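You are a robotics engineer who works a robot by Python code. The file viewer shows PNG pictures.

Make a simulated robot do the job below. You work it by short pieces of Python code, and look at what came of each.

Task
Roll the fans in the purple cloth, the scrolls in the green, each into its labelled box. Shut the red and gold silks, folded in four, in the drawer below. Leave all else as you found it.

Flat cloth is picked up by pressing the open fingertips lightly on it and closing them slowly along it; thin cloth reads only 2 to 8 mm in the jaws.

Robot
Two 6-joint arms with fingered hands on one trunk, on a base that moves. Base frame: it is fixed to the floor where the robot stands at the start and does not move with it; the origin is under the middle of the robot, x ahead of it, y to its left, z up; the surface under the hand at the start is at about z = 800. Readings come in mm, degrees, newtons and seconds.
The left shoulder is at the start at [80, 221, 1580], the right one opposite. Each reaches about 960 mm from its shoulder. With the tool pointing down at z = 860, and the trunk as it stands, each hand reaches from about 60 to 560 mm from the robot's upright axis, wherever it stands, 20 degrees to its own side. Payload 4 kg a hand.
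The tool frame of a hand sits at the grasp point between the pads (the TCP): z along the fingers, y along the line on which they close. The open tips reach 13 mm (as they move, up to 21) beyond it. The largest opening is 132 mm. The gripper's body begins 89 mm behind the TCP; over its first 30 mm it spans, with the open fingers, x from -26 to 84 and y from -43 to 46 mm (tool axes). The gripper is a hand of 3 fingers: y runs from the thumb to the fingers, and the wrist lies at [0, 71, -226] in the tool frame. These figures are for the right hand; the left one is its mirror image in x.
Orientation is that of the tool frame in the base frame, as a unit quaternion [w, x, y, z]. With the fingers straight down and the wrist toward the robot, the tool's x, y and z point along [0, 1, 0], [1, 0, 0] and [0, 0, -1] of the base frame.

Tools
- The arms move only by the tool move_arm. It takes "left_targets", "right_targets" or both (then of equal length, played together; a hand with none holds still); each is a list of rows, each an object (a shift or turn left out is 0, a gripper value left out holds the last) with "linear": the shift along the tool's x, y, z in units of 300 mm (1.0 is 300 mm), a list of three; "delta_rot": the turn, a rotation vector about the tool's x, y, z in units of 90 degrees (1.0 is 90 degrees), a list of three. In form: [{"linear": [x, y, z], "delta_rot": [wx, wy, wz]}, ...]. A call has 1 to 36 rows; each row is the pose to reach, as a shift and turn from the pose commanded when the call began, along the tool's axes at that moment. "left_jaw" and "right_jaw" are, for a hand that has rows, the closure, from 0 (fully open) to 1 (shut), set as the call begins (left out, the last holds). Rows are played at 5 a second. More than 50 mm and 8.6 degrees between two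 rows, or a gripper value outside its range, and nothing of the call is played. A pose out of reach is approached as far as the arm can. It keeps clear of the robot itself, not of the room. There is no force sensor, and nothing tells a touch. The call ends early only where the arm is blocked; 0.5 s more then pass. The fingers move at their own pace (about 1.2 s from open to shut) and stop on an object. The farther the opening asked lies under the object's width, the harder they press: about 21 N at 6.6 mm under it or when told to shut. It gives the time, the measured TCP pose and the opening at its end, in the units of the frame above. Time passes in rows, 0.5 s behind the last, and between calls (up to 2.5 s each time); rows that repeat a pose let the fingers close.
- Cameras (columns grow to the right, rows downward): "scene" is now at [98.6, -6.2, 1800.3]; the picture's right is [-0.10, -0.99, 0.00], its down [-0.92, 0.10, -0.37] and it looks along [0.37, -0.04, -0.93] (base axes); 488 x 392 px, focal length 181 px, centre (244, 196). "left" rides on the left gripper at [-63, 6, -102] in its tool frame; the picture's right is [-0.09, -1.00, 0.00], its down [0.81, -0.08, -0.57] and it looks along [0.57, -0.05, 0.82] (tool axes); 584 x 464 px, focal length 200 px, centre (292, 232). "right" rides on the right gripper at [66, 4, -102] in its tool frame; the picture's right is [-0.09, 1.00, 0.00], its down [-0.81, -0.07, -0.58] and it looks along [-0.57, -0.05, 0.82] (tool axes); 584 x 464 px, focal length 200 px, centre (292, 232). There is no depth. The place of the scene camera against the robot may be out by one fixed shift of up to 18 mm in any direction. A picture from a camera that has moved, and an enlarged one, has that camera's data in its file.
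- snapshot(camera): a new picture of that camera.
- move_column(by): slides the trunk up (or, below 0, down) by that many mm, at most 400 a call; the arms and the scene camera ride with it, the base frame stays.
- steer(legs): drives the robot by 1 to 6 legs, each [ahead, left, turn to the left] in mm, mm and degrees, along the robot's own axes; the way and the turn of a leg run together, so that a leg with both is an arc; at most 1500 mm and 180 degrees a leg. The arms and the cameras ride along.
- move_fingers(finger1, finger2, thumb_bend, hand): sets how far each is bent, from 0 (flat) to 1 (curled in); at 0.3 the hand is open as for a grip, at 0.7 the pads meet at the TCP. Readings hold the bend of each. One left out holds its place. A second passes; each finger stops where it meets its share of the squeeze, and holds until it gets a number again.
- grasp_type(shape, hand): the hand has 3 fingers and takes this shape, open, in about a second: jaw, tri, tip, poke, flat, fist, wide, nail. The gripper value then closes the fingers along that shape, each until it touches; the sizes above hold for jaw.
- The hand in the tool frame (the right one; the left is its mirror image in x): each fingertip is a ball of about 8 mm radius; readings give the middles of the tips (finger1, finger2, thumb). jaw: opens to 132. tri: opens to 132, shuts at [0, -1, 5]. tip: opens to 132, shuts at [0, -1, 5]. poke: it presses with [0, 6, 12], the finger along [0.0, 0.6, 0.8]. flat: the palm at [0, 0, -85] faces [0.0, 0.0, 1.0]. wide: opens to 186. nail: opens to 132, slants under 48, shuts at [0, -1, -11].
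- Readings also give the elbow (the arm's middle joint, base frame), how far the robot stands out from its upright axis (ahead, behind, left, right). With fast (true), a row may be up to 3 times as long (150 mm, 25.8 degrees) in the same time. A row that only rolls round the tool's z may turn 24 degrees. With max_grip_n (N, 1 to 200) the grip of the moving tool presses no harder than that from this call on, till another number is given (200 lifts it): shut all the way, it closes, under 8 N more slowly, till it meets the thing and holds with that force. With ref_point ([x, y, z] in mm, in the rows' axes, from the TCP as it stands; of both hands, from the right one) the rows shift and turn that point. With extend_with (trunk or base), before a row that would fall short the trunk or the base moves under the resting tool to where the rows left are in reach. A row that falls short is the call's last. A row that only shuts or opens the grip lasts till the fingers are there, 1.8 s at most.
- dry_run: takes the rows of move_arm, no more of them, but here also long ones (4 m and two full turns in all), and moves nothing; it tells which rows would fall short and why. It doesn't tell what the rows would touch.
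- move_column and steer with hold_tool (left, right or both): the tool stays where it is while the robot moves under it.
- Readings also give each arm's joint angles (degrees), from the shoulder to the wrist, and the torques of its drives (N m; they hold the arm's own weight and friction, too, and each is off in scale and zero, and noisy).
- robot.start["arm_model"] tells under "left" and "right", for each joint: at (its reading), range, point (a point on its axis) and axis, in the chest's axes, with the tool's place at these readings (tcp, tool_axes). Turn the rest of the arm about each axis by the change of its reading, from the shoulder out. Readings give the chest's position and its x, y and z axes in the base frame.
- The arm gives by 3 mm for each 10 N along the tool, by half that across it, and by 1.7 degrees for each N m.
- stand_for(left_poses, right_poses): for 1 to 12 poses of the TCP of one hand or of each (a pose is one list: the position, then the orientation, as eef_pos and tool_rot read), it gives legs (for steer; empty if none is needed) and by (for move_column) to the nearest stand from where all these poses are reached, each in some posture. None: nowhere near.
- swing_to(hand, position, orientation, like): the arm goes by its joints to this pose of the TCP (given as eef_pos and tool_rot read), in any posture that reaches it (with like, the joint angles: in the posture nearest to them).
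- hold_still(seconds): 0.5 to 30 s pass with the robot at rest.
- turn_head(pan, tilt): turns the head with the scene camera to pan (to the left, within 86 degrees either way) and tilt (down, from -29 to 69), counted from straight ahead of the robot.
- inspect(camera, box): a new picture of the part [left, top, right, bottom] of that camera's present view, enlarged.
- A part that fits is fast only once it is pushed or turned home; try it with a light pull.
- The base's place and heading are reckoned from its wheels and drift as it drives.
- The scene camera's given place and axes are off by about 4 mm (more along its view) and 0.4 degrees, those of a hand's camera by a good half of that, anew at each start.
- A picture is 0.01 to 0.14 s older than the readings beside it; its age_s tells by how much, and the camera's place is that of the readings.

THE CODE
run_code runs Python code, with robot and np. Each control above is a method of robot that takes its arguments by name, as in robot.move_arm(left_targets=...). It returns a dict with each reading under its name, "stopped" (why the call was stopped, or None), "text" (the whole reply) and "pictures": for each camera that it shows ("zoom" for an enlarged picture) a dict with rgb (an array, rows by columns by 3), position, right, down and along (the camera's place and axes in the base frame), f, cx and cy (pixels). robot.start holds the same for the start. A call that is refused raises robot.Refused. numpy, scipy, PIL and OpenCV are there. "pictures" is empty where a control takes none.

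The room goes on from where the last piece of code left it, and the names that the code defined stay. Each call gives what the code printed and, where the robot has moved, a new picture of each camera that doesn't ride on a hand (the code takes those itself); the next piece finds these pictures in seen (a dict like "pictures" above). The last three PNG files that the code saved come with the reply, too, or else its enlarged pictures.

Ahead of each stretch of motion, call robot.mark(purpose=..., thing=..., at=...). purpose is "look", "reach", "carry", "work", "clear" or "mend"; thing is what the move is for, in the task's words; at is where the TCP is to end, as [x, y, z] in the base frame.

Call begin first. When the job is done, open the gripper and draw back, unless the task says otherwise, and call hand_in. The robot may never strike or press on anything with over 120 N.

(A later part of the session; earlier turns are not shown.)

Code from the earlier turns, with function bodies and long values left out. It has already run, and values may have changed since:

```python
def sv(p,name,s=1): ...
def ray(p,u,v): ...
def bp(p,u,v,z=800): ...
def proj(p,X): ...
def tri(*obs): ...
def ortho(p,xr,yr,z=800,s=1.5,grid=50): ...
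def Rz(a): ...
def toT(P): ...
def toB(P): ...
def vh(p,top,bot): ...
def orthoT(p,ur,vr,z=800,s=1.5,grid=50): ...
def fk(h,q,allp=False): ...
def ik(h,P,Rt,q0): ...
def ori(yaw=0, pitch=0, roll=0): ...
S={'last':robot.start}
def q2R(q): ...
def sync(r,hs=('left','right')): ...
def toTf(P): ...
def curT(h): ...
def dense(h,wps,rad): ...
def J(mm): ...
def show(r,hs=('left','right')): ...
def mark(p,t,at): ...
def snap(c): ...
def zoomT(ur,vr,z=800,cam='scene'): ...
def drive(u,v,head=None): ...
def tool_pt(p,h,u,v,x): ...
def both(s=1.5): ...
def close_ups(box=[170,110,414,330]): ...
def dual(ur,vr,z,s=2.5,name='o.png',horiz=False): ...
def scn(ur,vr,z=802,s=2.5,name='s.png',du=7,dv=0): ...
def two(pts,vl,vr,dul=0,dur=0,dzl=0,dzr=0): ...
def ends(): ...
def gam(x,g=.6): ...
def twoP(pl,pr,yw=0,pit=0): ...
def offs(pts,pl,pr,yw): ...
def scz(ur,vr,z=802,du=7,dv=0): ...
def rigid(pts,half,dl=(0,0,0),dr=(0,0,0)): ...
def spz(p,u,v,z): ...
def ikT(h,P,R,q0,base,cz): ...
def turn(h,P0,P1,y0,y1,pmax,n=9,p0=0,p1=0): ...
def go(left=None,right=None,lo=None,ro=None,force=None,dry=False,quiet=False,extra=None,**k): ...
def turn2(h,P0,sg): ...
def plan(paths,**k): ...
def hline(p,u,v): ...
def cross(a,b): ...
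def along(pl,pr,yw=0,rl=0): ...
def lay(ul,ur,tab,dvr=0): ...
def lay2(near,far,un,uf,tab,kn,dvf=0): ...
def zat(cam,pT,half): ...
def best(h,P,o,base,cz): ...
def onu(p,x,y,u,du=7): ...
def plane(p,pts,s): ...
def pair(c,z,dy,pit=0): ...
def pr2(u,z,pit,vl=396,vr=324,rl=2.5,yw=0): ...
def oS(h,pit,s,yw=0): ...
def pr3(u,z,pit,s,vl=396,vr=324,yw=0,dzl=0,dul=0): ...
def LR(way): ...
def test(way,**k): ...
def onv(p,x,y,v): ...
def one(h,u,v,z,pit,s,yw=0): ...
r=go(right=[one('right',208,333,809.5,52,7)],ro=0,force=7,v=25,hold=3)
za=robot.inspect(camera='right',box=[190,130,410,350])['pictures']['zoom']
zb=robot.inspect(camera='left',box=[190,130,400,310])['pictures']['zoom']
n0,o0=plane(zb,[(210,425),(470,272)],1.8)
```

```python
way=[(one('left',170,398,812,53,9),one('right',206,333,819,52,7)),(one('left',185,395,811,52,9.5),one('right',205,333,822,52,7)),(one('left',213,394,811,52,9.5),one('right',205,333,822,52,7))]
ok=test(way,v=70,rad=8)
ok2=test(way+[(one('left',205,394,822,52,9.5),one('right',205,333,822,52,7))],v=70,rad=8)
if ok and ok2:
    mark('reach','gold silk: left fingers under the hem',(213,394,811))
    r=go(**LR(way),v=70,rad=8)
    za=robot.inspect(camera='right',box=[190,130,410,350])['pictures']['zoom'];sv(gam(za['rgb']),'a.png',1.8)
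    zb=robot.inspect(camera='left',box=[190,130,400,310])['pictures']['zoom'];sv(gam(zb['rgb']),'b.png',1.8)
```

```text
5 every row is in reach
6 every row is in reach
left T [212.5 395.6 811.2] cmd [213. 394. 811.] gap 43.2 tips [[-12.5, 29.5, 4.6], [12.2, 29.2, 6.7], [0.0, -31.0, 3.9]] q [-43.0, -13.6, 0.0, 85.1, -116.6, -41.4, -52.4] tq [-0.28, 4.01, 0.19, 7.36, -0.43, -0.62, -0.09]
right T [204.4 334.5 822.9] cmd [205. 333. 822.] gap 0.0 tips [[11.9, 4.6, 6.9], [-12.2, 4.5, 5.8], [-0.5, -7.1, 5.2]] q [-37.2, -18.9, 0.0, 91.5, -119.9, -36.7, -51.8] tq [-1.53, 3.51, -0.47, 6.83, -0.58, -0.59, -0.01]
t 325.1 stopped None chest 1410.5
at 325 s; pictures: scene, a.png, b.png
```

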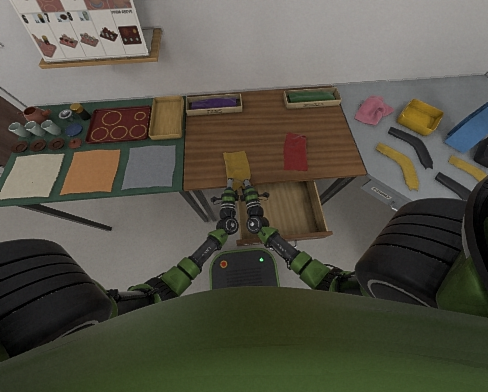

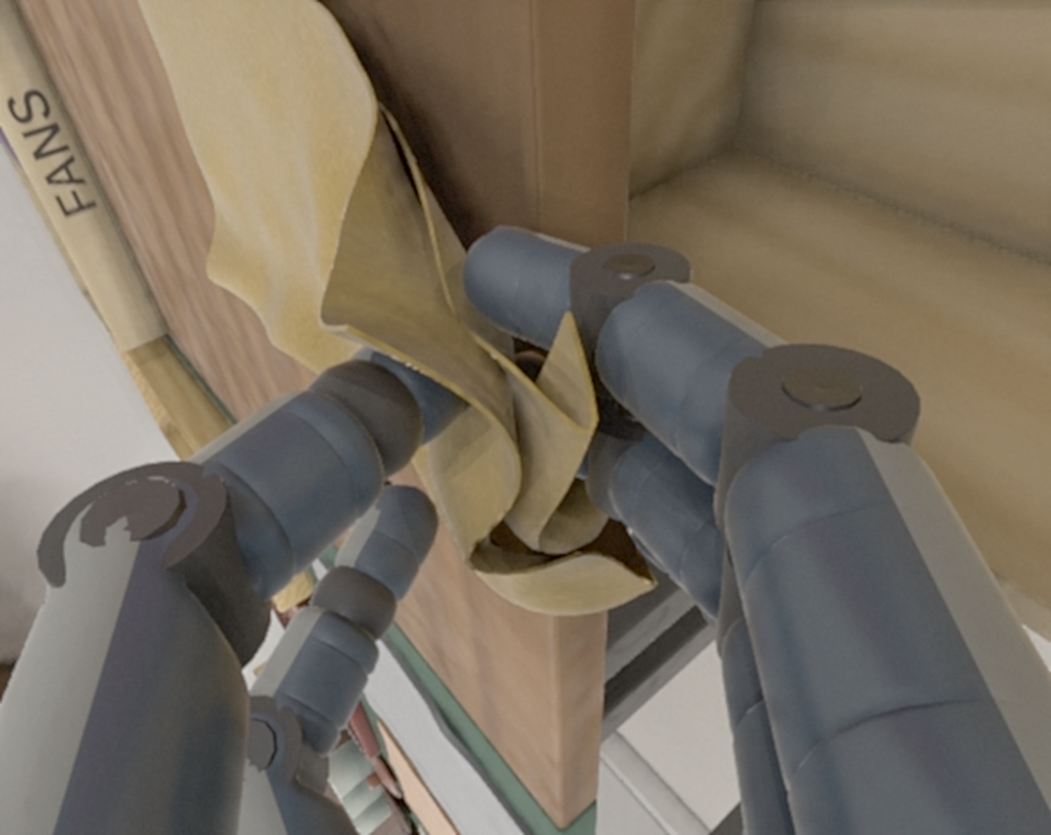

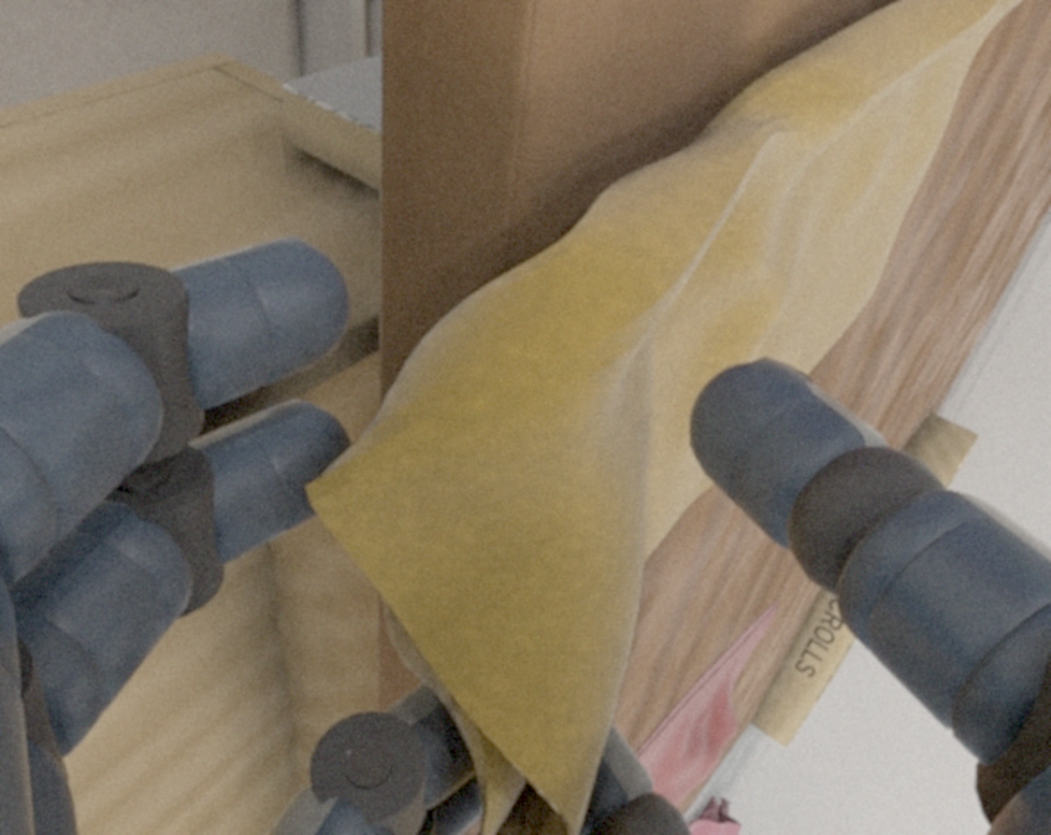

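```python
X,e=tri((zb,305/1.8,485/1.8),(za,655/1.8,585/1.8));print(toT(X),e)
scn((150,330),(280,450),812,5)
for px in ((385,405),(440,322),(560,238)):
    print(px,[onv(zb,px[0]/1.8,px[1]/1.8,v) for v in(390,400,410)])
```

```text
[184.  397.1 803.2] [0.5, 0.5]
(385, 405) [array([205.7, 390. , 793.7]), array([197.4, 400. , 801.9]), array([189.1, 410. , 810.1])]
(440, 322) [array([225.4, 390. , 786.1]), array([214.8, 400. , 795.2]), array([204.1, 410. , 804.2])]
(560, 238) [array([259.1, 390. , 784. ]), array([244.4, 400. , 793.3]), array([229.7, 410. , 802.7])]
at 325 s; pictures: s.png
```

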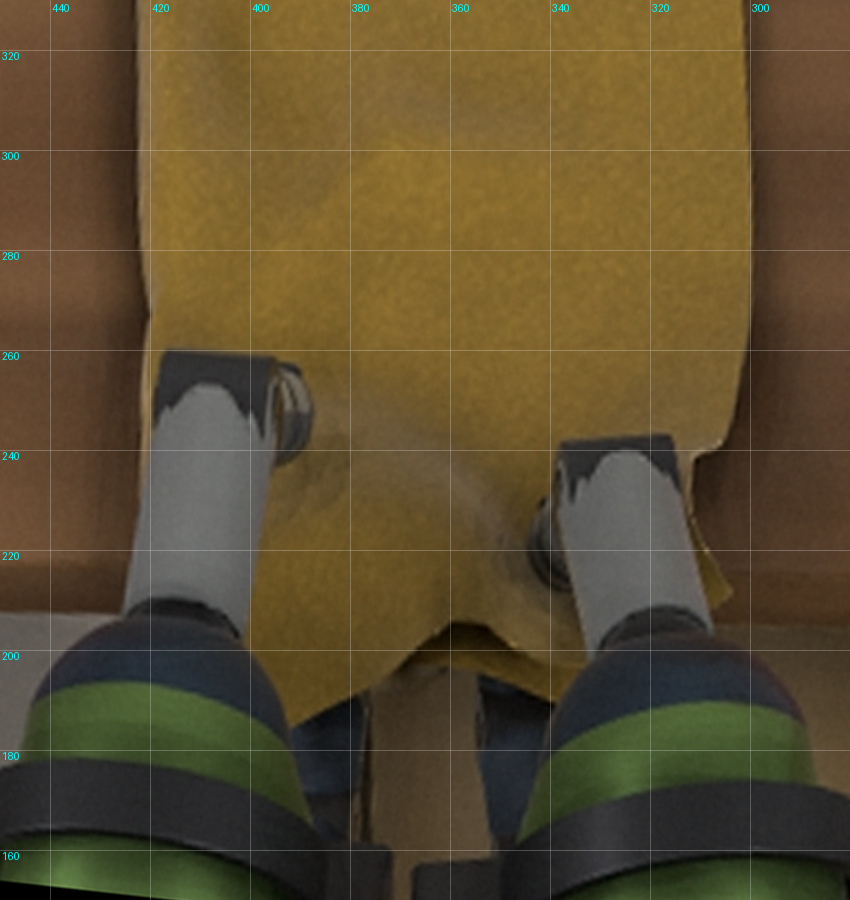

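```python
mark('reach','gold silk: grip the near end on the fold side',(207,394,817))
r=go(left=[one('left',208,394,816,52,9.5)],lo=0,force=7,v=8,hold=5)
za=robot.inspect(camera='right',box=[190,130,410,350])['pictures']['zoom'];sv(gam(za['rgb']),'a.png',1.8)
zb=robot.inspect(camera='left',box=[190,130,400,330])['pictures']['zoom'];sv(gam(zb['rgb']),'b.png',1.8)
scn((150,330),(280,450),812,4)
```

```text
left T [208.  395.5 816.2] cmd [208. 394. 816.] gap 0.0 tips [[-11.7, 6.6, 5.6], [11.3, 6.4, 6.2], [-0.4, -9.3, 5.9]] q [-43.7, -14.4, 0.0, 86.7, -115.3, -41.7, -53.8] tq [0.09, 4.15, 0.28, 7.17, -0.51, -0.64, -0.13]
t 327.5 stopped None chest 1410.5
at 328 s; pictures: scene, a.png, b.png, s.png
```

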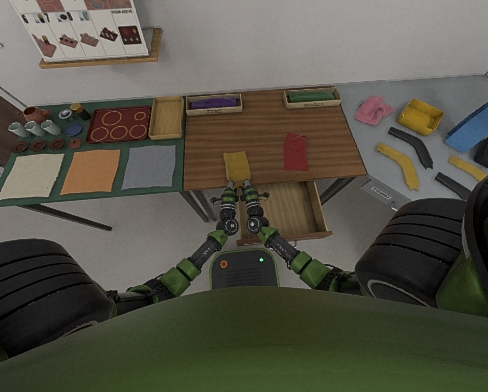

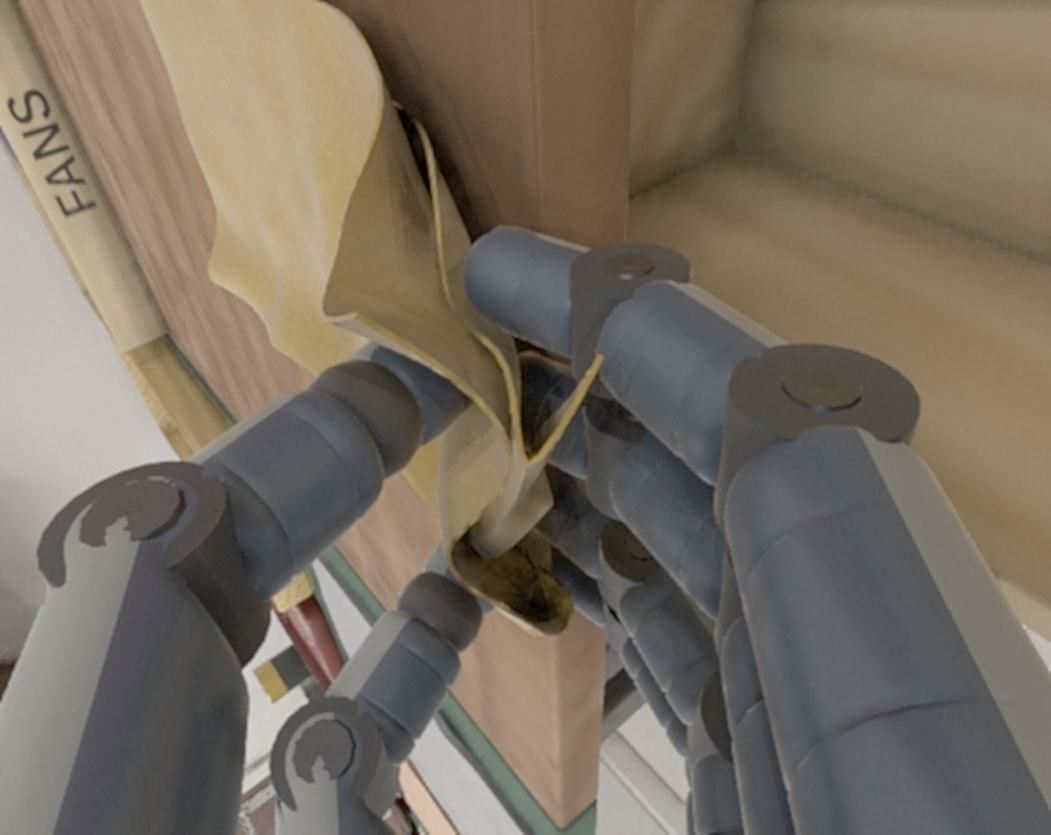

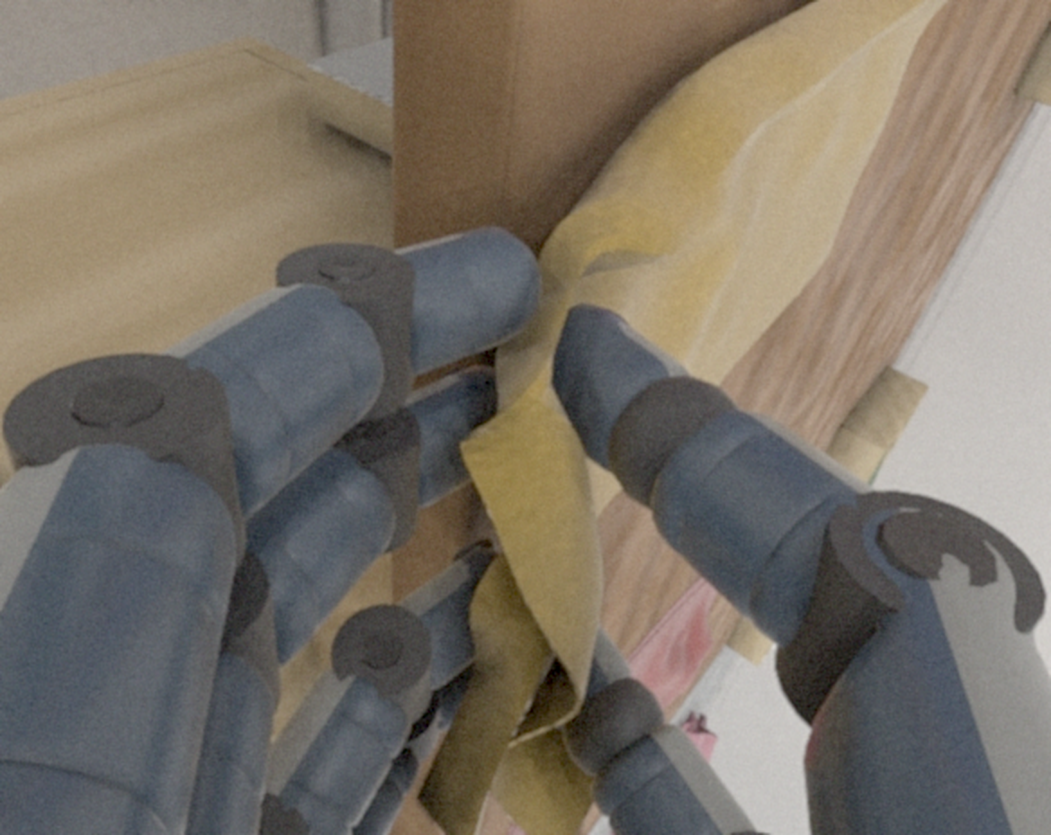

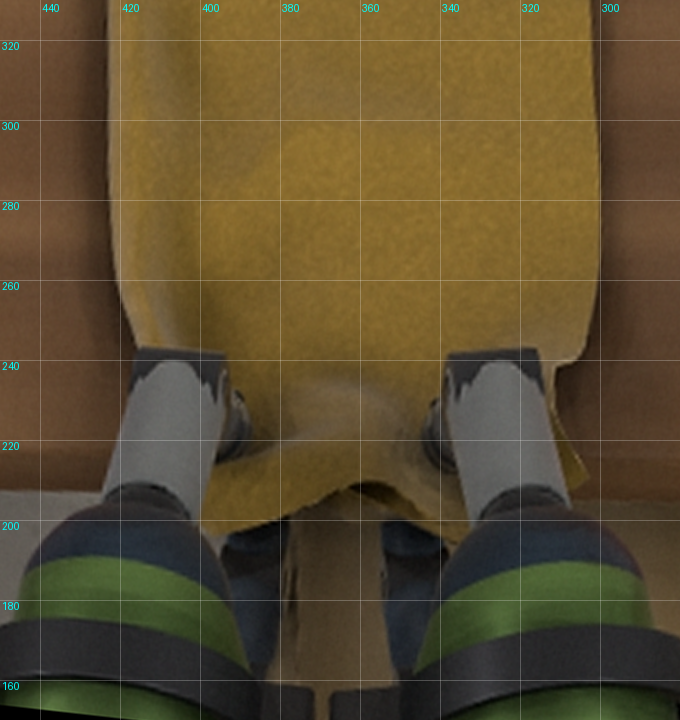

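```python
def pc(u,vc,z,pit,s=5,half=36,yw=0):
    n=Rz(np.radians(yw))@[0,half,0]
    return ((u+n[0],vc+n[1],z),oS('left',pit,s,yw)),((u-n[0],vc-n[1],z),oS('right',pit,s,yw))
wayA=[pc(212,364,860,48,7,34),pc(250,362,960,30,6),pc(275,350,1035,18,5),pc(225,290,1042,15,5),pc(165,242,1020,12,5),pc(160,240,905,12,5)]
test(wayA,v=170)
wayB=[pc(135,240,870,18),pc(60,240,835,22),pc(-22,240,790,12),pc(-22,240,782,0),pc(30,240,735,-15),pc(78,240,692,-25)]
test(wayA+wayB,v=220)
for h,i in(('left',0),('right',1)):
    q=S['last'][h+'_joint angles']
    for w in wayA+wayB:
        q,e=ikT(h,*w[i],q,(-280.8,390.5),1410);print(h,np.round(w[i][0]),q,e)
```

```text
17 right hand would fall short: row 13, 14, 15, 16, 17 (row 13: joint 6 at its end (1 is at the shoulder); short by 10.0 mm and 1.0 degrees; no clear posture reaches the las
24 right hand would fall short: row 11, 12, 13, 22, 23, 24 (row 11: joint 6 at its end (1 is at the shoulder); short by 38.0 mm and 1.0 degrees; the last pose is in reach wi
left [212. 398. 860.] [-43. -15.   0.  98. -96. -38. -76.] 0.0
left [250. 398. 960.] [ -34.   -5.    0.  116.  -37.  -50. -138.] 0.0
left [ 275.  386. 1035.] [ -31.   10.    0.  117.  -23.  -74. -153.] 0.0
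left [ 225.  326. 1042.] [ -41.   12.    0.  118.  -30.  -82. -146.] 0.0
left [ 165.  278. 1020.] [ -51.   11.    0.  116.  -35.  -86. -138.] 0.0
left [160. 276. 905.] [ -52.    4.    0.  104.  -38.  -71. -127.] 0.0
left [135. 276. 870.] [ -57.   -1.    0.  102.  -48.  -66. -115.] 0.0
left [ 60. 276. 835.] [ -70.   -7.    0.  101.  -59.  -71. -100.] 0.0
left [-22. 276. 790.] [-78.  -9.   0.  99. -51. -77. -94.] 0.0
left [-22. 276. 782.] [ -71.   -7.    0.   99.  -37.  -76. -103.] 0.0
left [ 30. 276. 735.] [ -55.    2.    0.   84.  -19.  -68. -118.] 0.0
left [ 78. 276. 692.] [ -45.   14.    0.   61.   -9.  -61. -128.] 0.0
right [212. 330. 860.] [ -34.  -20.    0.  101. -102.  -29.  -71.] 0.0
right [250. 326. 960.] [ -25.   -9.    0.  120.  -28.  -45. -147.] 0.0
right [ 275.  314. 1035.] [ -20.    6.    0.  123.  -14.  -72. -162.] 0.0
right [ 225.  254. 1042.] [ -12.   -1.    0.  134.   -6.  -78. -169.] 0.0
right [ 165.  206. 1020.] [  -6.  -11.    0.  141.   -2.  -78. -172.] 9.1
right [160. 204. 905.] [  -5.  -20.    0.  127.   -2.  -55. -172.] 7.7
right [135. 204. 870.] [  -6.  -28.    0.  124.   -2.  -38. -172.] 3.8
right [ 60. 204. 835.] [  -8.  -41.    0.  123.   -8.  -20. -165.] 0.0
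right [-22. 204. 790.] [ -13.  -47.    0.  121.  -17.  -23. -153.] 0.0
right [-22. 204. 782.] [  -8.  -41.    0.  121.   -2.  -40. -169.] 0.0
right [ 30. 204. 735.] [  -5.  -23.    0.  106.    1.  -58. -172.] 5.7
right [ 78. 204. 692.] [  -5.   -8.    0.   86.    1.  -63. -172.] 10.8
at 328 s; pictures: scene
```

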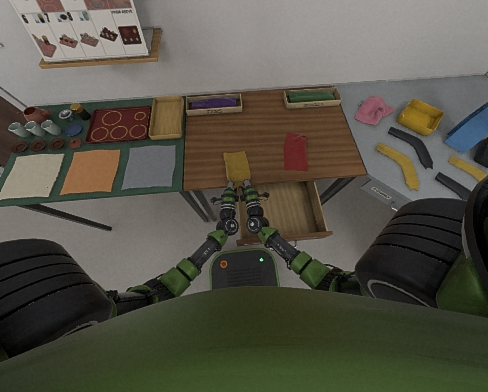

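```python
wayA=[pc(212,364,860,48,7,34),pc(250,364,960,30,6),pc(255,364,1040,16,5)]
if test(wayA,v=150):
    mark('carry','gold silk: lift by its near end',(255,328,1040))
    r=go(**LR(wayA),v=150)
    both(1.8)
```

```text
10 every row is in reach
left T [ 253.7  399.4 1040.6] cmd [ 255.  400. 1040.] gap 0.0 tips [[-12.1, 5.7, 5.1], [11.3, 6.4, 6.2], [0.0, -8.2, 6.2]] q [-30.5, 7.4, 0.0, 123.2, -21.8, -77.8, -154.1] tq [2.72, 10.76, 0.35, 6.22, -1.3, 0.05, -0.55]
right T [ 254.1  331.1 1042.1] cmd [ 255.  328. 1040.] gap 0.0 tips [[11.9, 4.6, 6.9], [-12.2, 4.5, 5.8], [-0.5, -7.1, 5.2]] q [-23.9, 4.8, 0.0, 126.8, -15.5, -76.8, -160.0] tq [1.05, 10.35, -0.34, 6.08, -1.32, 0.17, -0.58]
t 330.1 stopped None chest 1410.5
at 331 s; pictures: scene, l.png, r.png
```

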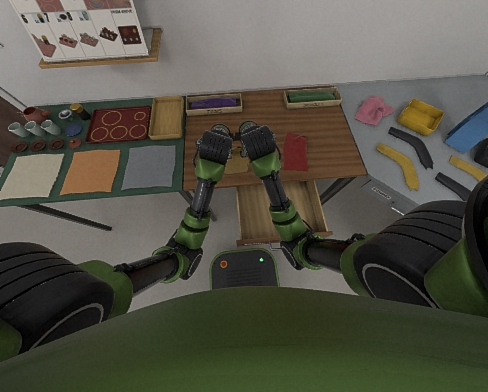

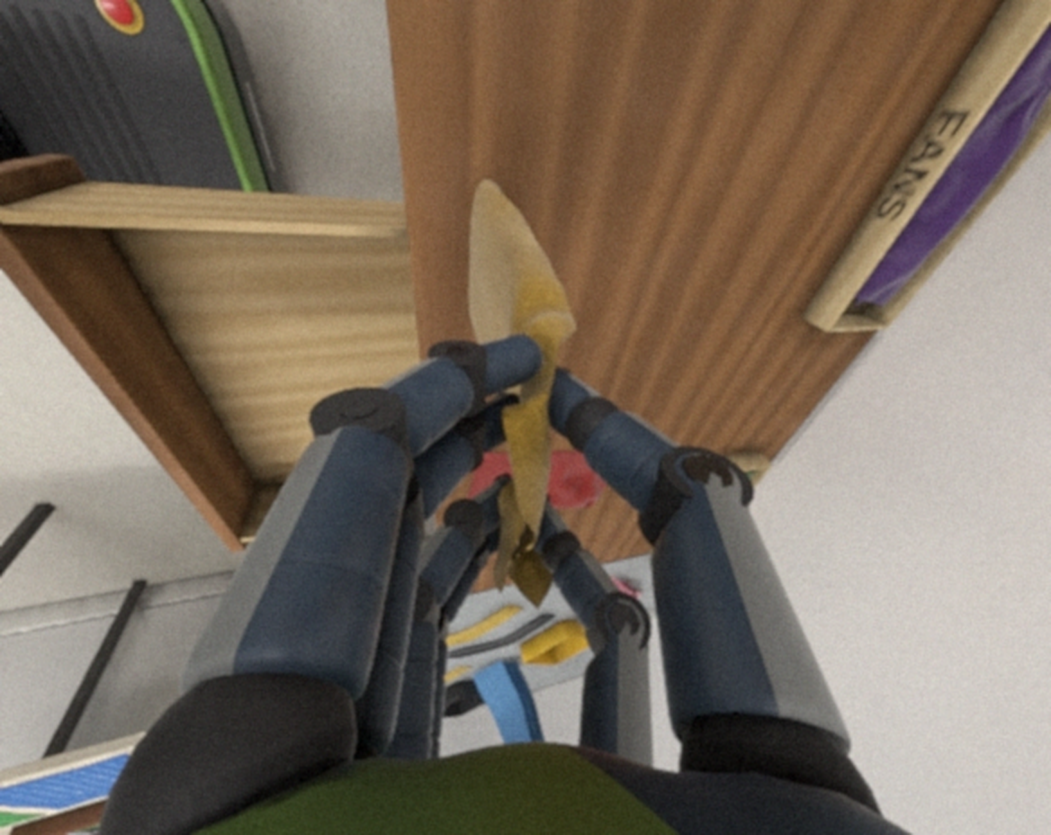

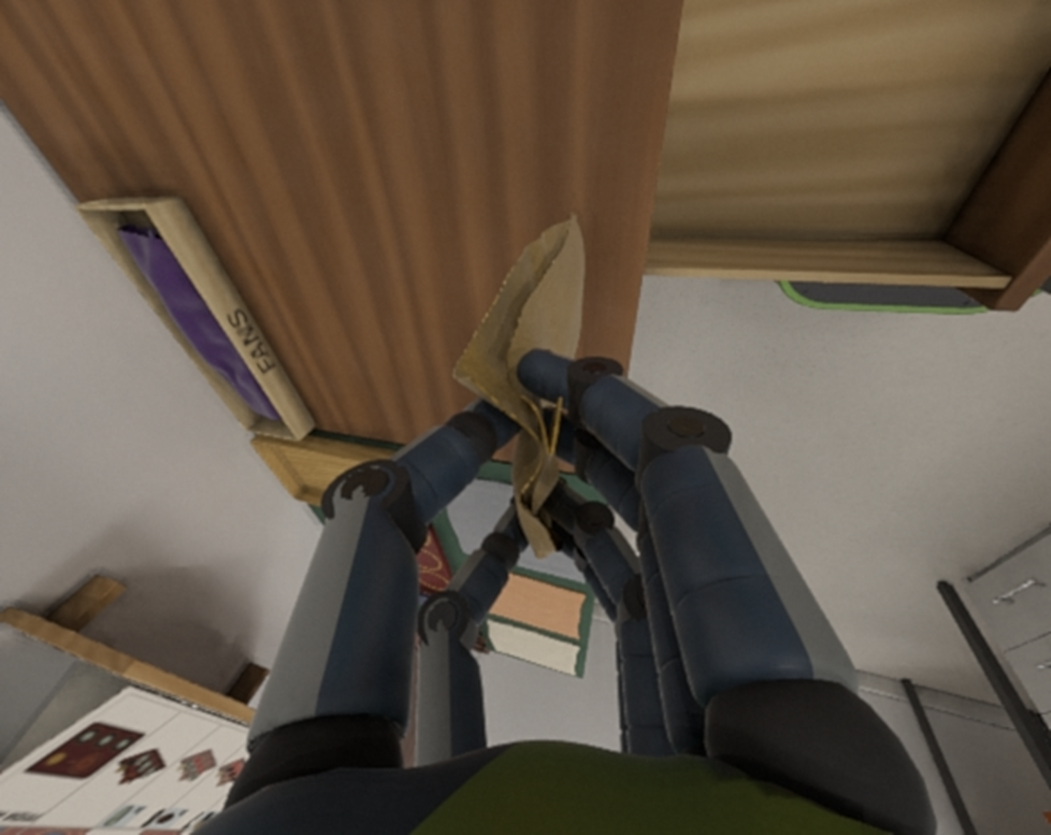

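```python
mark('carry','gold silk: over the drawer',(255,203,1040))
r=robot.steer(legs=[[0,-124,0]]);S['last']=r
# keep the commanded poses consistent with the ride
sync(r);show(r);print(r['robot x, y, heading'],toT([*r['robot x, y, heading'][:2],0]))
scn((-120,300),(-100,440),768,1.8)
both(1.6)
```

```text
left T [ 252.9  271.5 1040.7] cmd [ 252.9  271.5 1040.7] gap 0.0 tips [[-12.1, 5.7, 5.1], [11.3, 6.4, 6.2], [0.0, -8.2, 6.2]] q [-30.5, 7.5, 0.0, 123.2, -21.8, -77.9, -154.1] tq [1.97, 10.57, 0.37, 6.34, -1.47, 0.13, -0.47]
right T [ 253.2  203.2 1041.8] cmd [ 253.2  203.2 1041.8] gap 0.0 tips [[11.9, 4.6, 6.9], [-12.2, 4.5, 5.8], [-0.5, -7.1, 5.2]] q [-23.9, 4.8, 0.0, 126.7, -15.4, -76.8, -160.1] tq [0.59, 9.59, -0.43, 6.67, -1.22, 0.32, -0.51]
t 332.9 stopped None chest 1410.5
[-191.4, 334.1, -16.9] [-277.9  266.5    0. ]
at 334 s; pictures: scene, s.png, l.png, r.png
```

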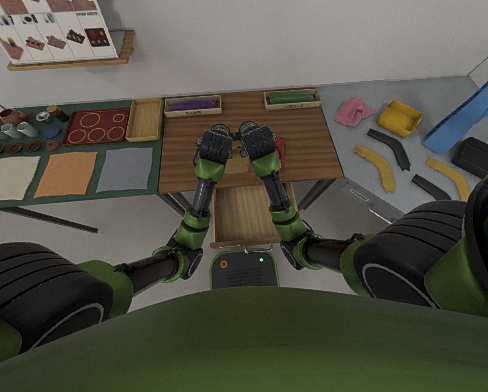

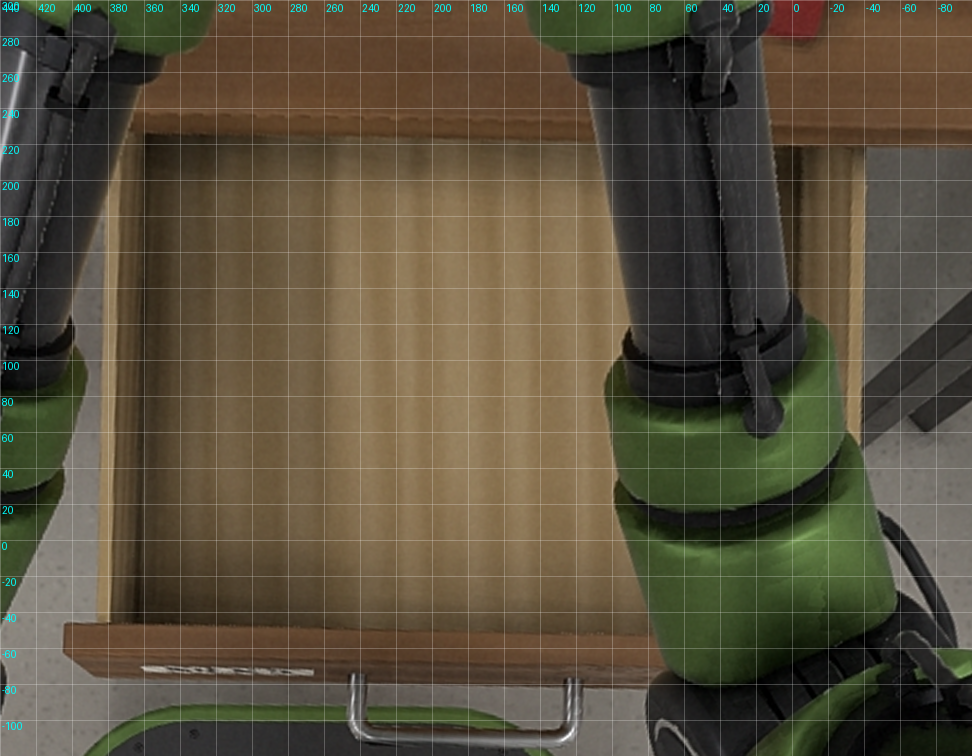

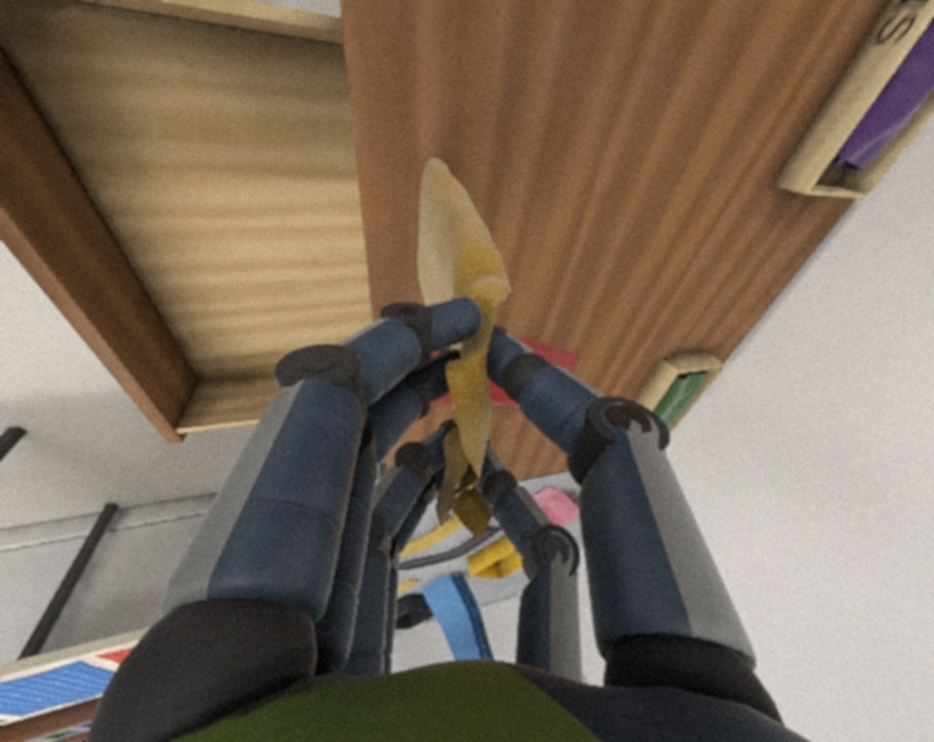

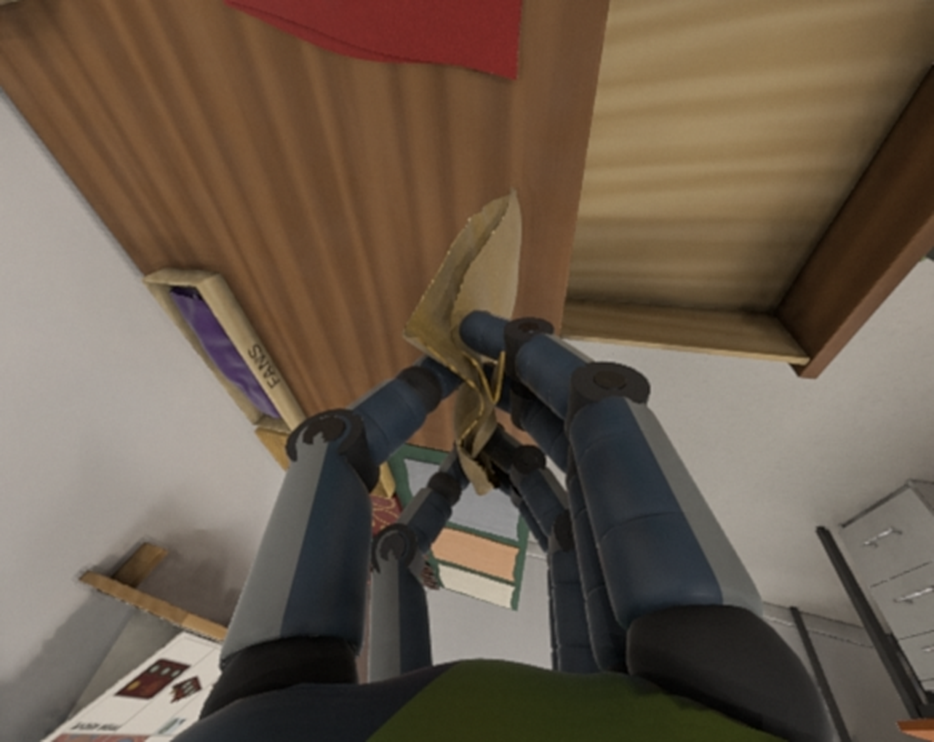

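```python
H=31.5
wayB=[pc(170,238,1030,14,6.5,H),pc(150,238,960,12,6.5,H),pc(142,238,890,12,6.5,H),pc(105,238,852,14,6.5,H),pc(40,238,815,14,6.5,H),pc(0,238,798,8,6.5,H)]
ok=test(wayB,v=130)
wayC=[pc(8,238,760,-5,6.5,H),pc(50,238,728,-16,6.5,H),pc(92,238,692,-25,6.5,H)]
ok2=test(wayB+wayC,v=150)
if ok and ok2:
    mark('carry','gold silk: lay its first half in the drawer',(0,206,798))
    r=go(**LR(wayB),v=130)
    both(1.8)
    dual((-60,240),(130,350),669,3,horiz=True)
```

```text
17 every row is in reach
21 every row is in reach
left T [ -0.9 271.9 797.5] cmd [  0.  269.5 798. ] gap 0.0 tips [[-11.5, 4.3, 6.5], [11.3, 6.4, 6.2], [0.0, -8.2, 6.2]] q [-63.0, -25.8, 0.0, 114.3, -43.9, -64.9, -103.5] tq [0.05, 0.45, 0.34, 7.54, -0.44, 0.25, -0.09]
right T [ -0.9 208.5 798.1] cmd [ -0.  206.5 798. ] gap 0.0 tips [[11.9, 4.6, 6.9], [-12.2, 4.5, 5.8], [-0.5, -7.1, 5.2]] q [-54.6, -32.4, 0.0, 118.2, -41.2, -56.3, -109.6] tq [-1.3, -0.41, -0.45, 7.26, -0.47, 0.31, -0.04]
t 337.6 stopped None chest 1410.5
at 338 s; pictures: scene, l.png, r.png, o.png
```

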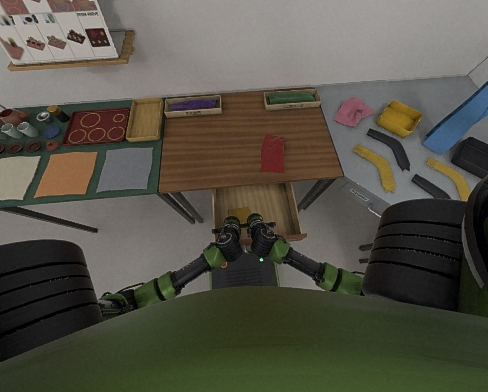

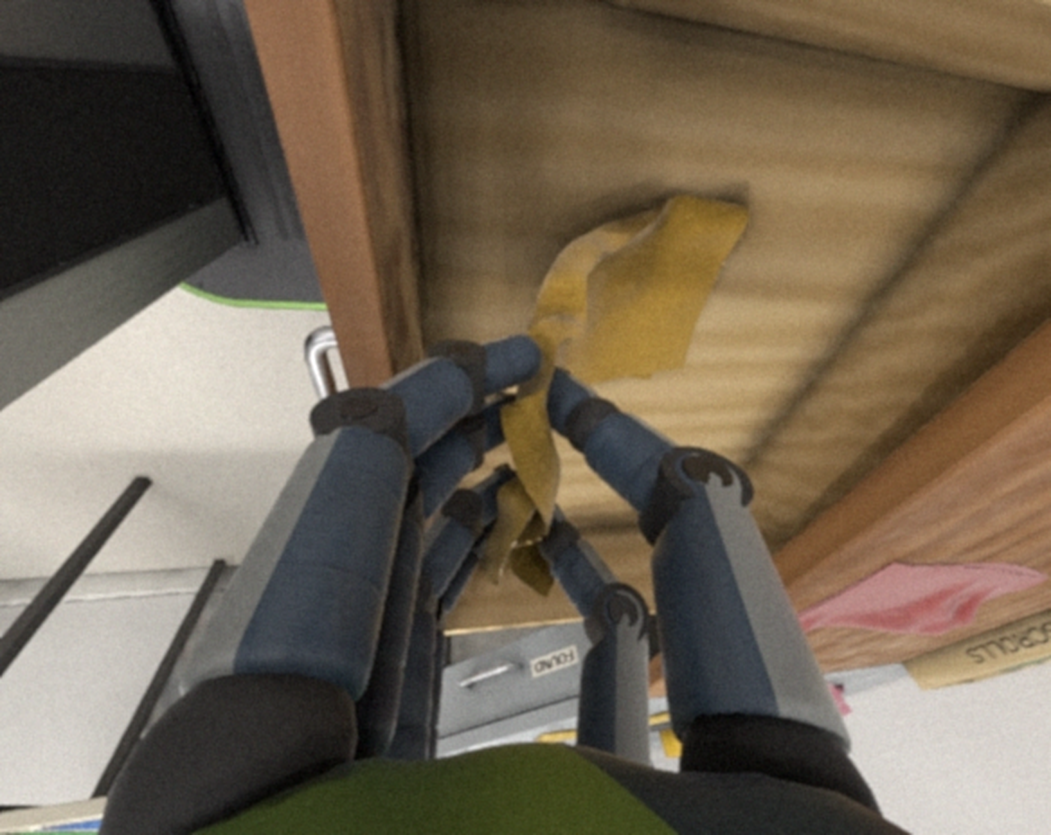

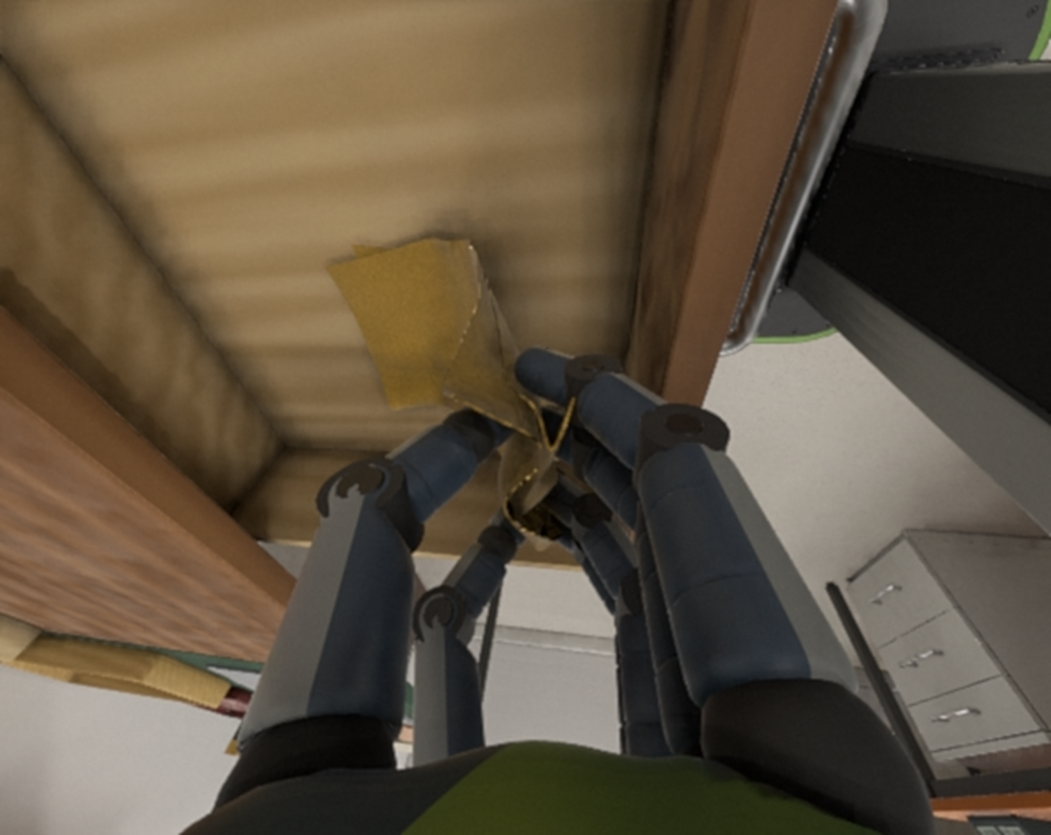

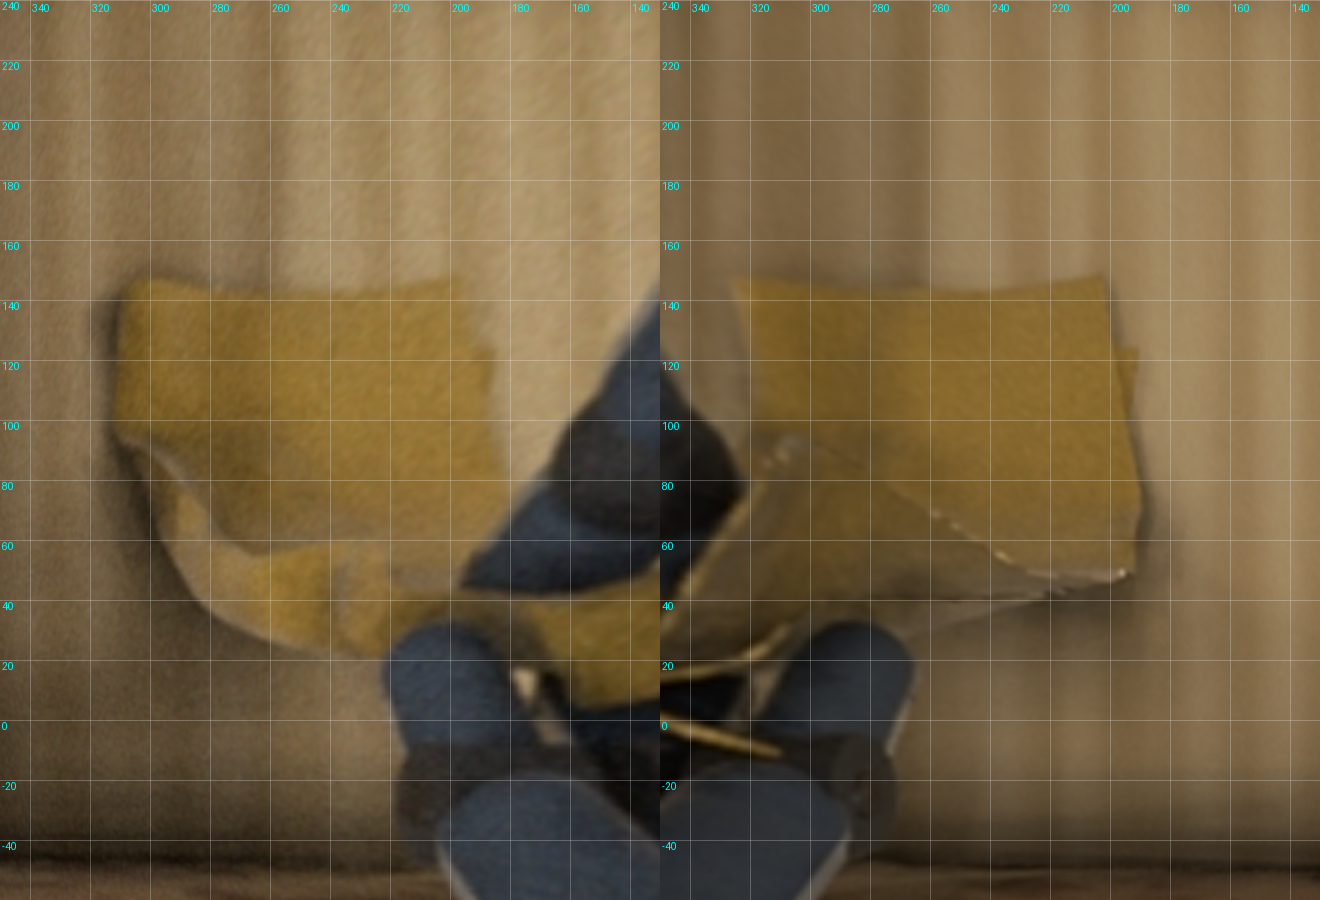

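```python
wayC=[pc(8,241,764,-4,6.5,H),pc(56,248,732,-16,6.5,H),pc(106,253,697,-23,6.5,H)]
if test(wayC,v=90):
    mark('work','gold silk: fold in four in the drawer',(106,222,697))
    r=go(**LR(wayC),v=90)
    both(1.8)
    dual((-40,220),(150,350),678,3.5,horiz=True)
```

```text
10 every row is in reach
left T [106.2 285.2 696.4] cmd [106.  284.5 697. ] gap 0.0 tips [[-11.5, 4.3, 6.5], [11.3, 6.4, 6.2], [0.0, -8.2, 6.2]] q [-28.0, 0.5, 0.0, 78.1, -4.5, -61.1, -146.4] tq [-0.48, 8.92, 0.38, 5.63, -0.09, 0.13, -0.02]
right T [106.1 222.5 696.7] cmd [106.  221.5 697. ] gap 0.0 tips [[11.9, 4.6, 6.9], [-12.2, 4.5, 5.8], [-0.5, -7.1, 5.2]] q [-25.2, -0.6, 0.0, 79.4, -2.8, -61.0, -150.9] tq [-1.15, 9.71, -0.58, 6.61, -0.02, 0.15, -0.07]
t 341.0 stopped None chest 1410.5
at 341 s; pictures: scene, l.png, r.png, o.png
```

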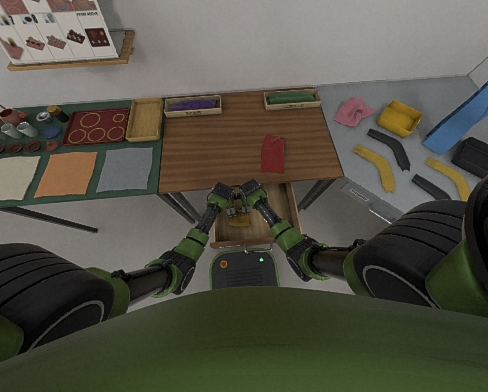

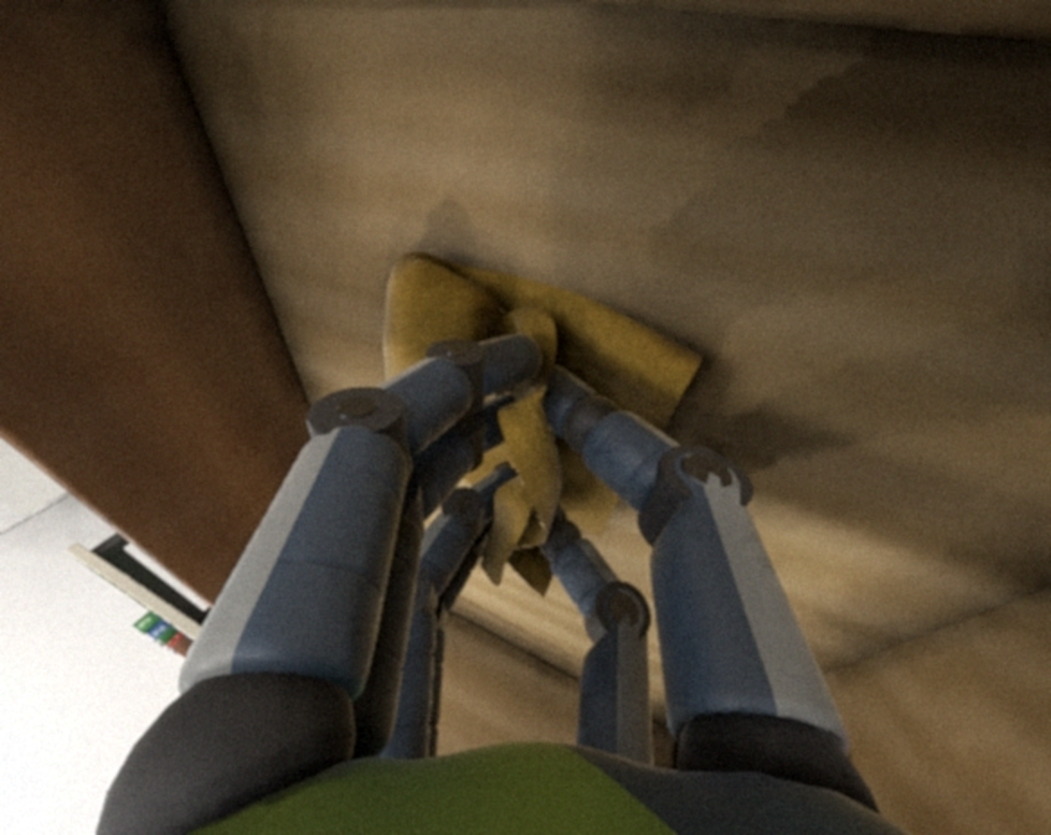

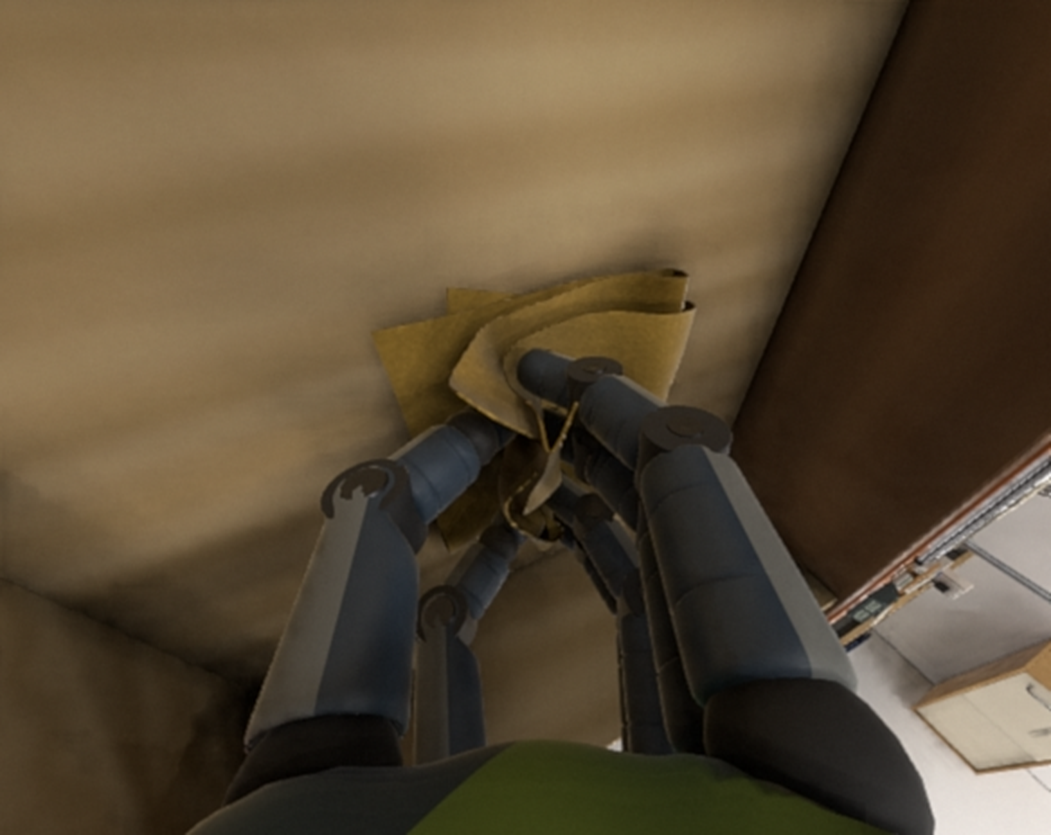

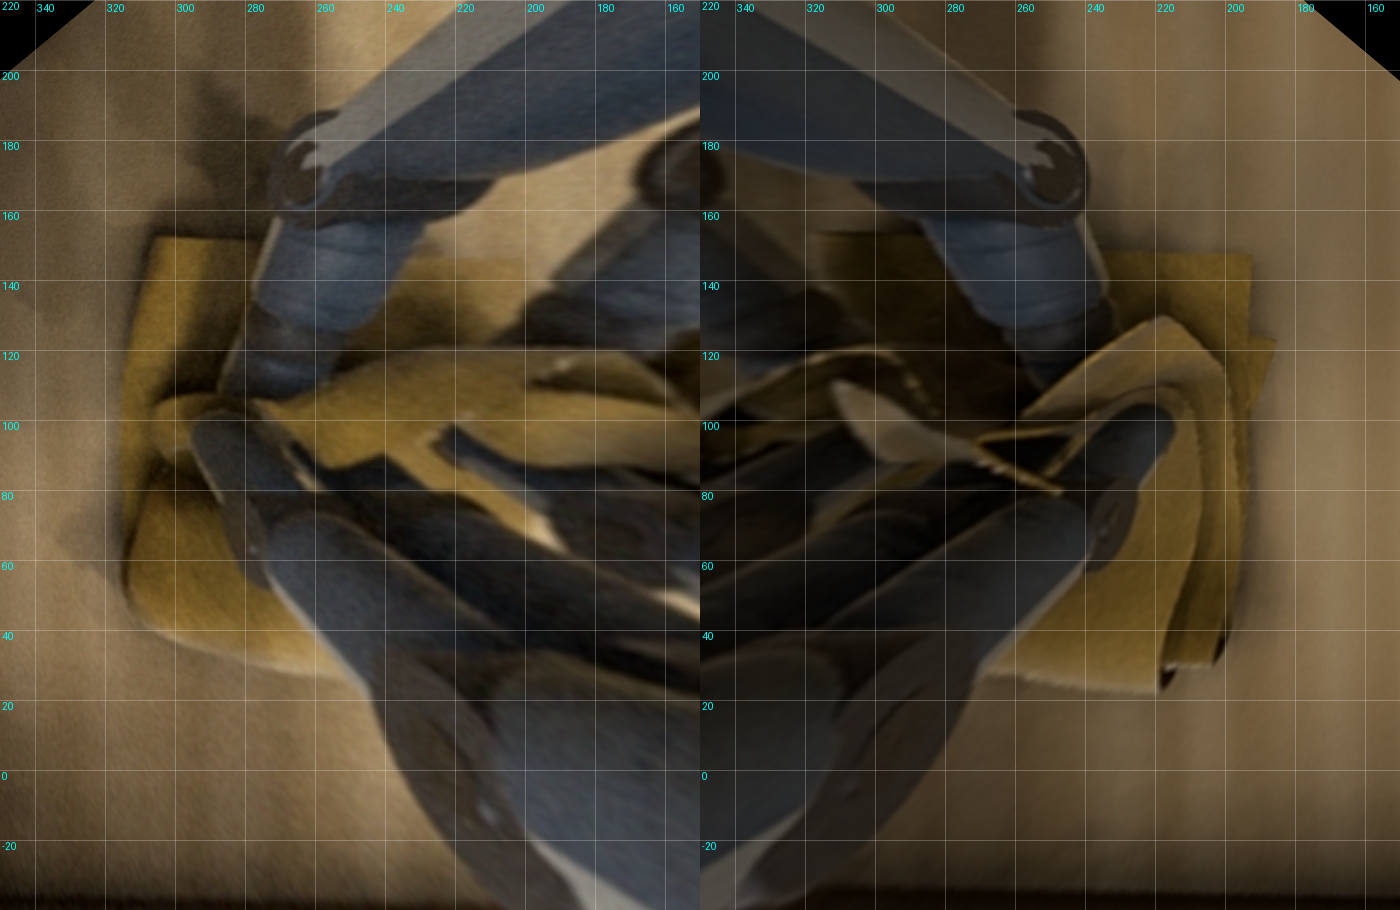

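```python
wayD=[pc(110,253,698,-22,6.5,H),pc(122,253,699,-16,6.5,H+1),pc(138,253,700,-8,6.5,H+2),pc(138,253,722,-5,6.5,H+2)]
if test(wayD,v=45,rad=8):
    mark('clear','gold silk: let go, laying the hems flat',(138,220,722))
    r=go(**LR(wayD),v=45,rad=8,lo=26,ro=26,force=200)
    both(1.8)
```

```text
7 every row is in reach
left T [137.8 287.7 721.1] cmd [138.  286.5 722. ] gap 26.2 tips [[-12.0, 20.2, 4.7], [12.2, 20.7, 4.9], [0.2, -22.2, 3.3]] q [-30.9, -6.0, 0.0, 88.5, -16.9, -50.5, -138.9] tq [-0.48, 6.94, 0.53, 7.37, -0.13, 0.2, -0.04]
right T [138.6 220.8 721.6] cmd [138.  219.5 722. ] gap 27.2 tips [[11.8, 21.7, 5.1], [-12.3, 21.3, 4.6], [0.3, -21.4, 4.1]] q [-28.2, -7.2, 0.0, 89.7, -14.6, -49.4, -143.7] tq [-1.83, 6.95, -0.52, 7.22, -0.28, 0.25, 0.01]
t 342.9 stopped None chest 1410.5
at 343 s; pictures: scene, l.png, r.png
```

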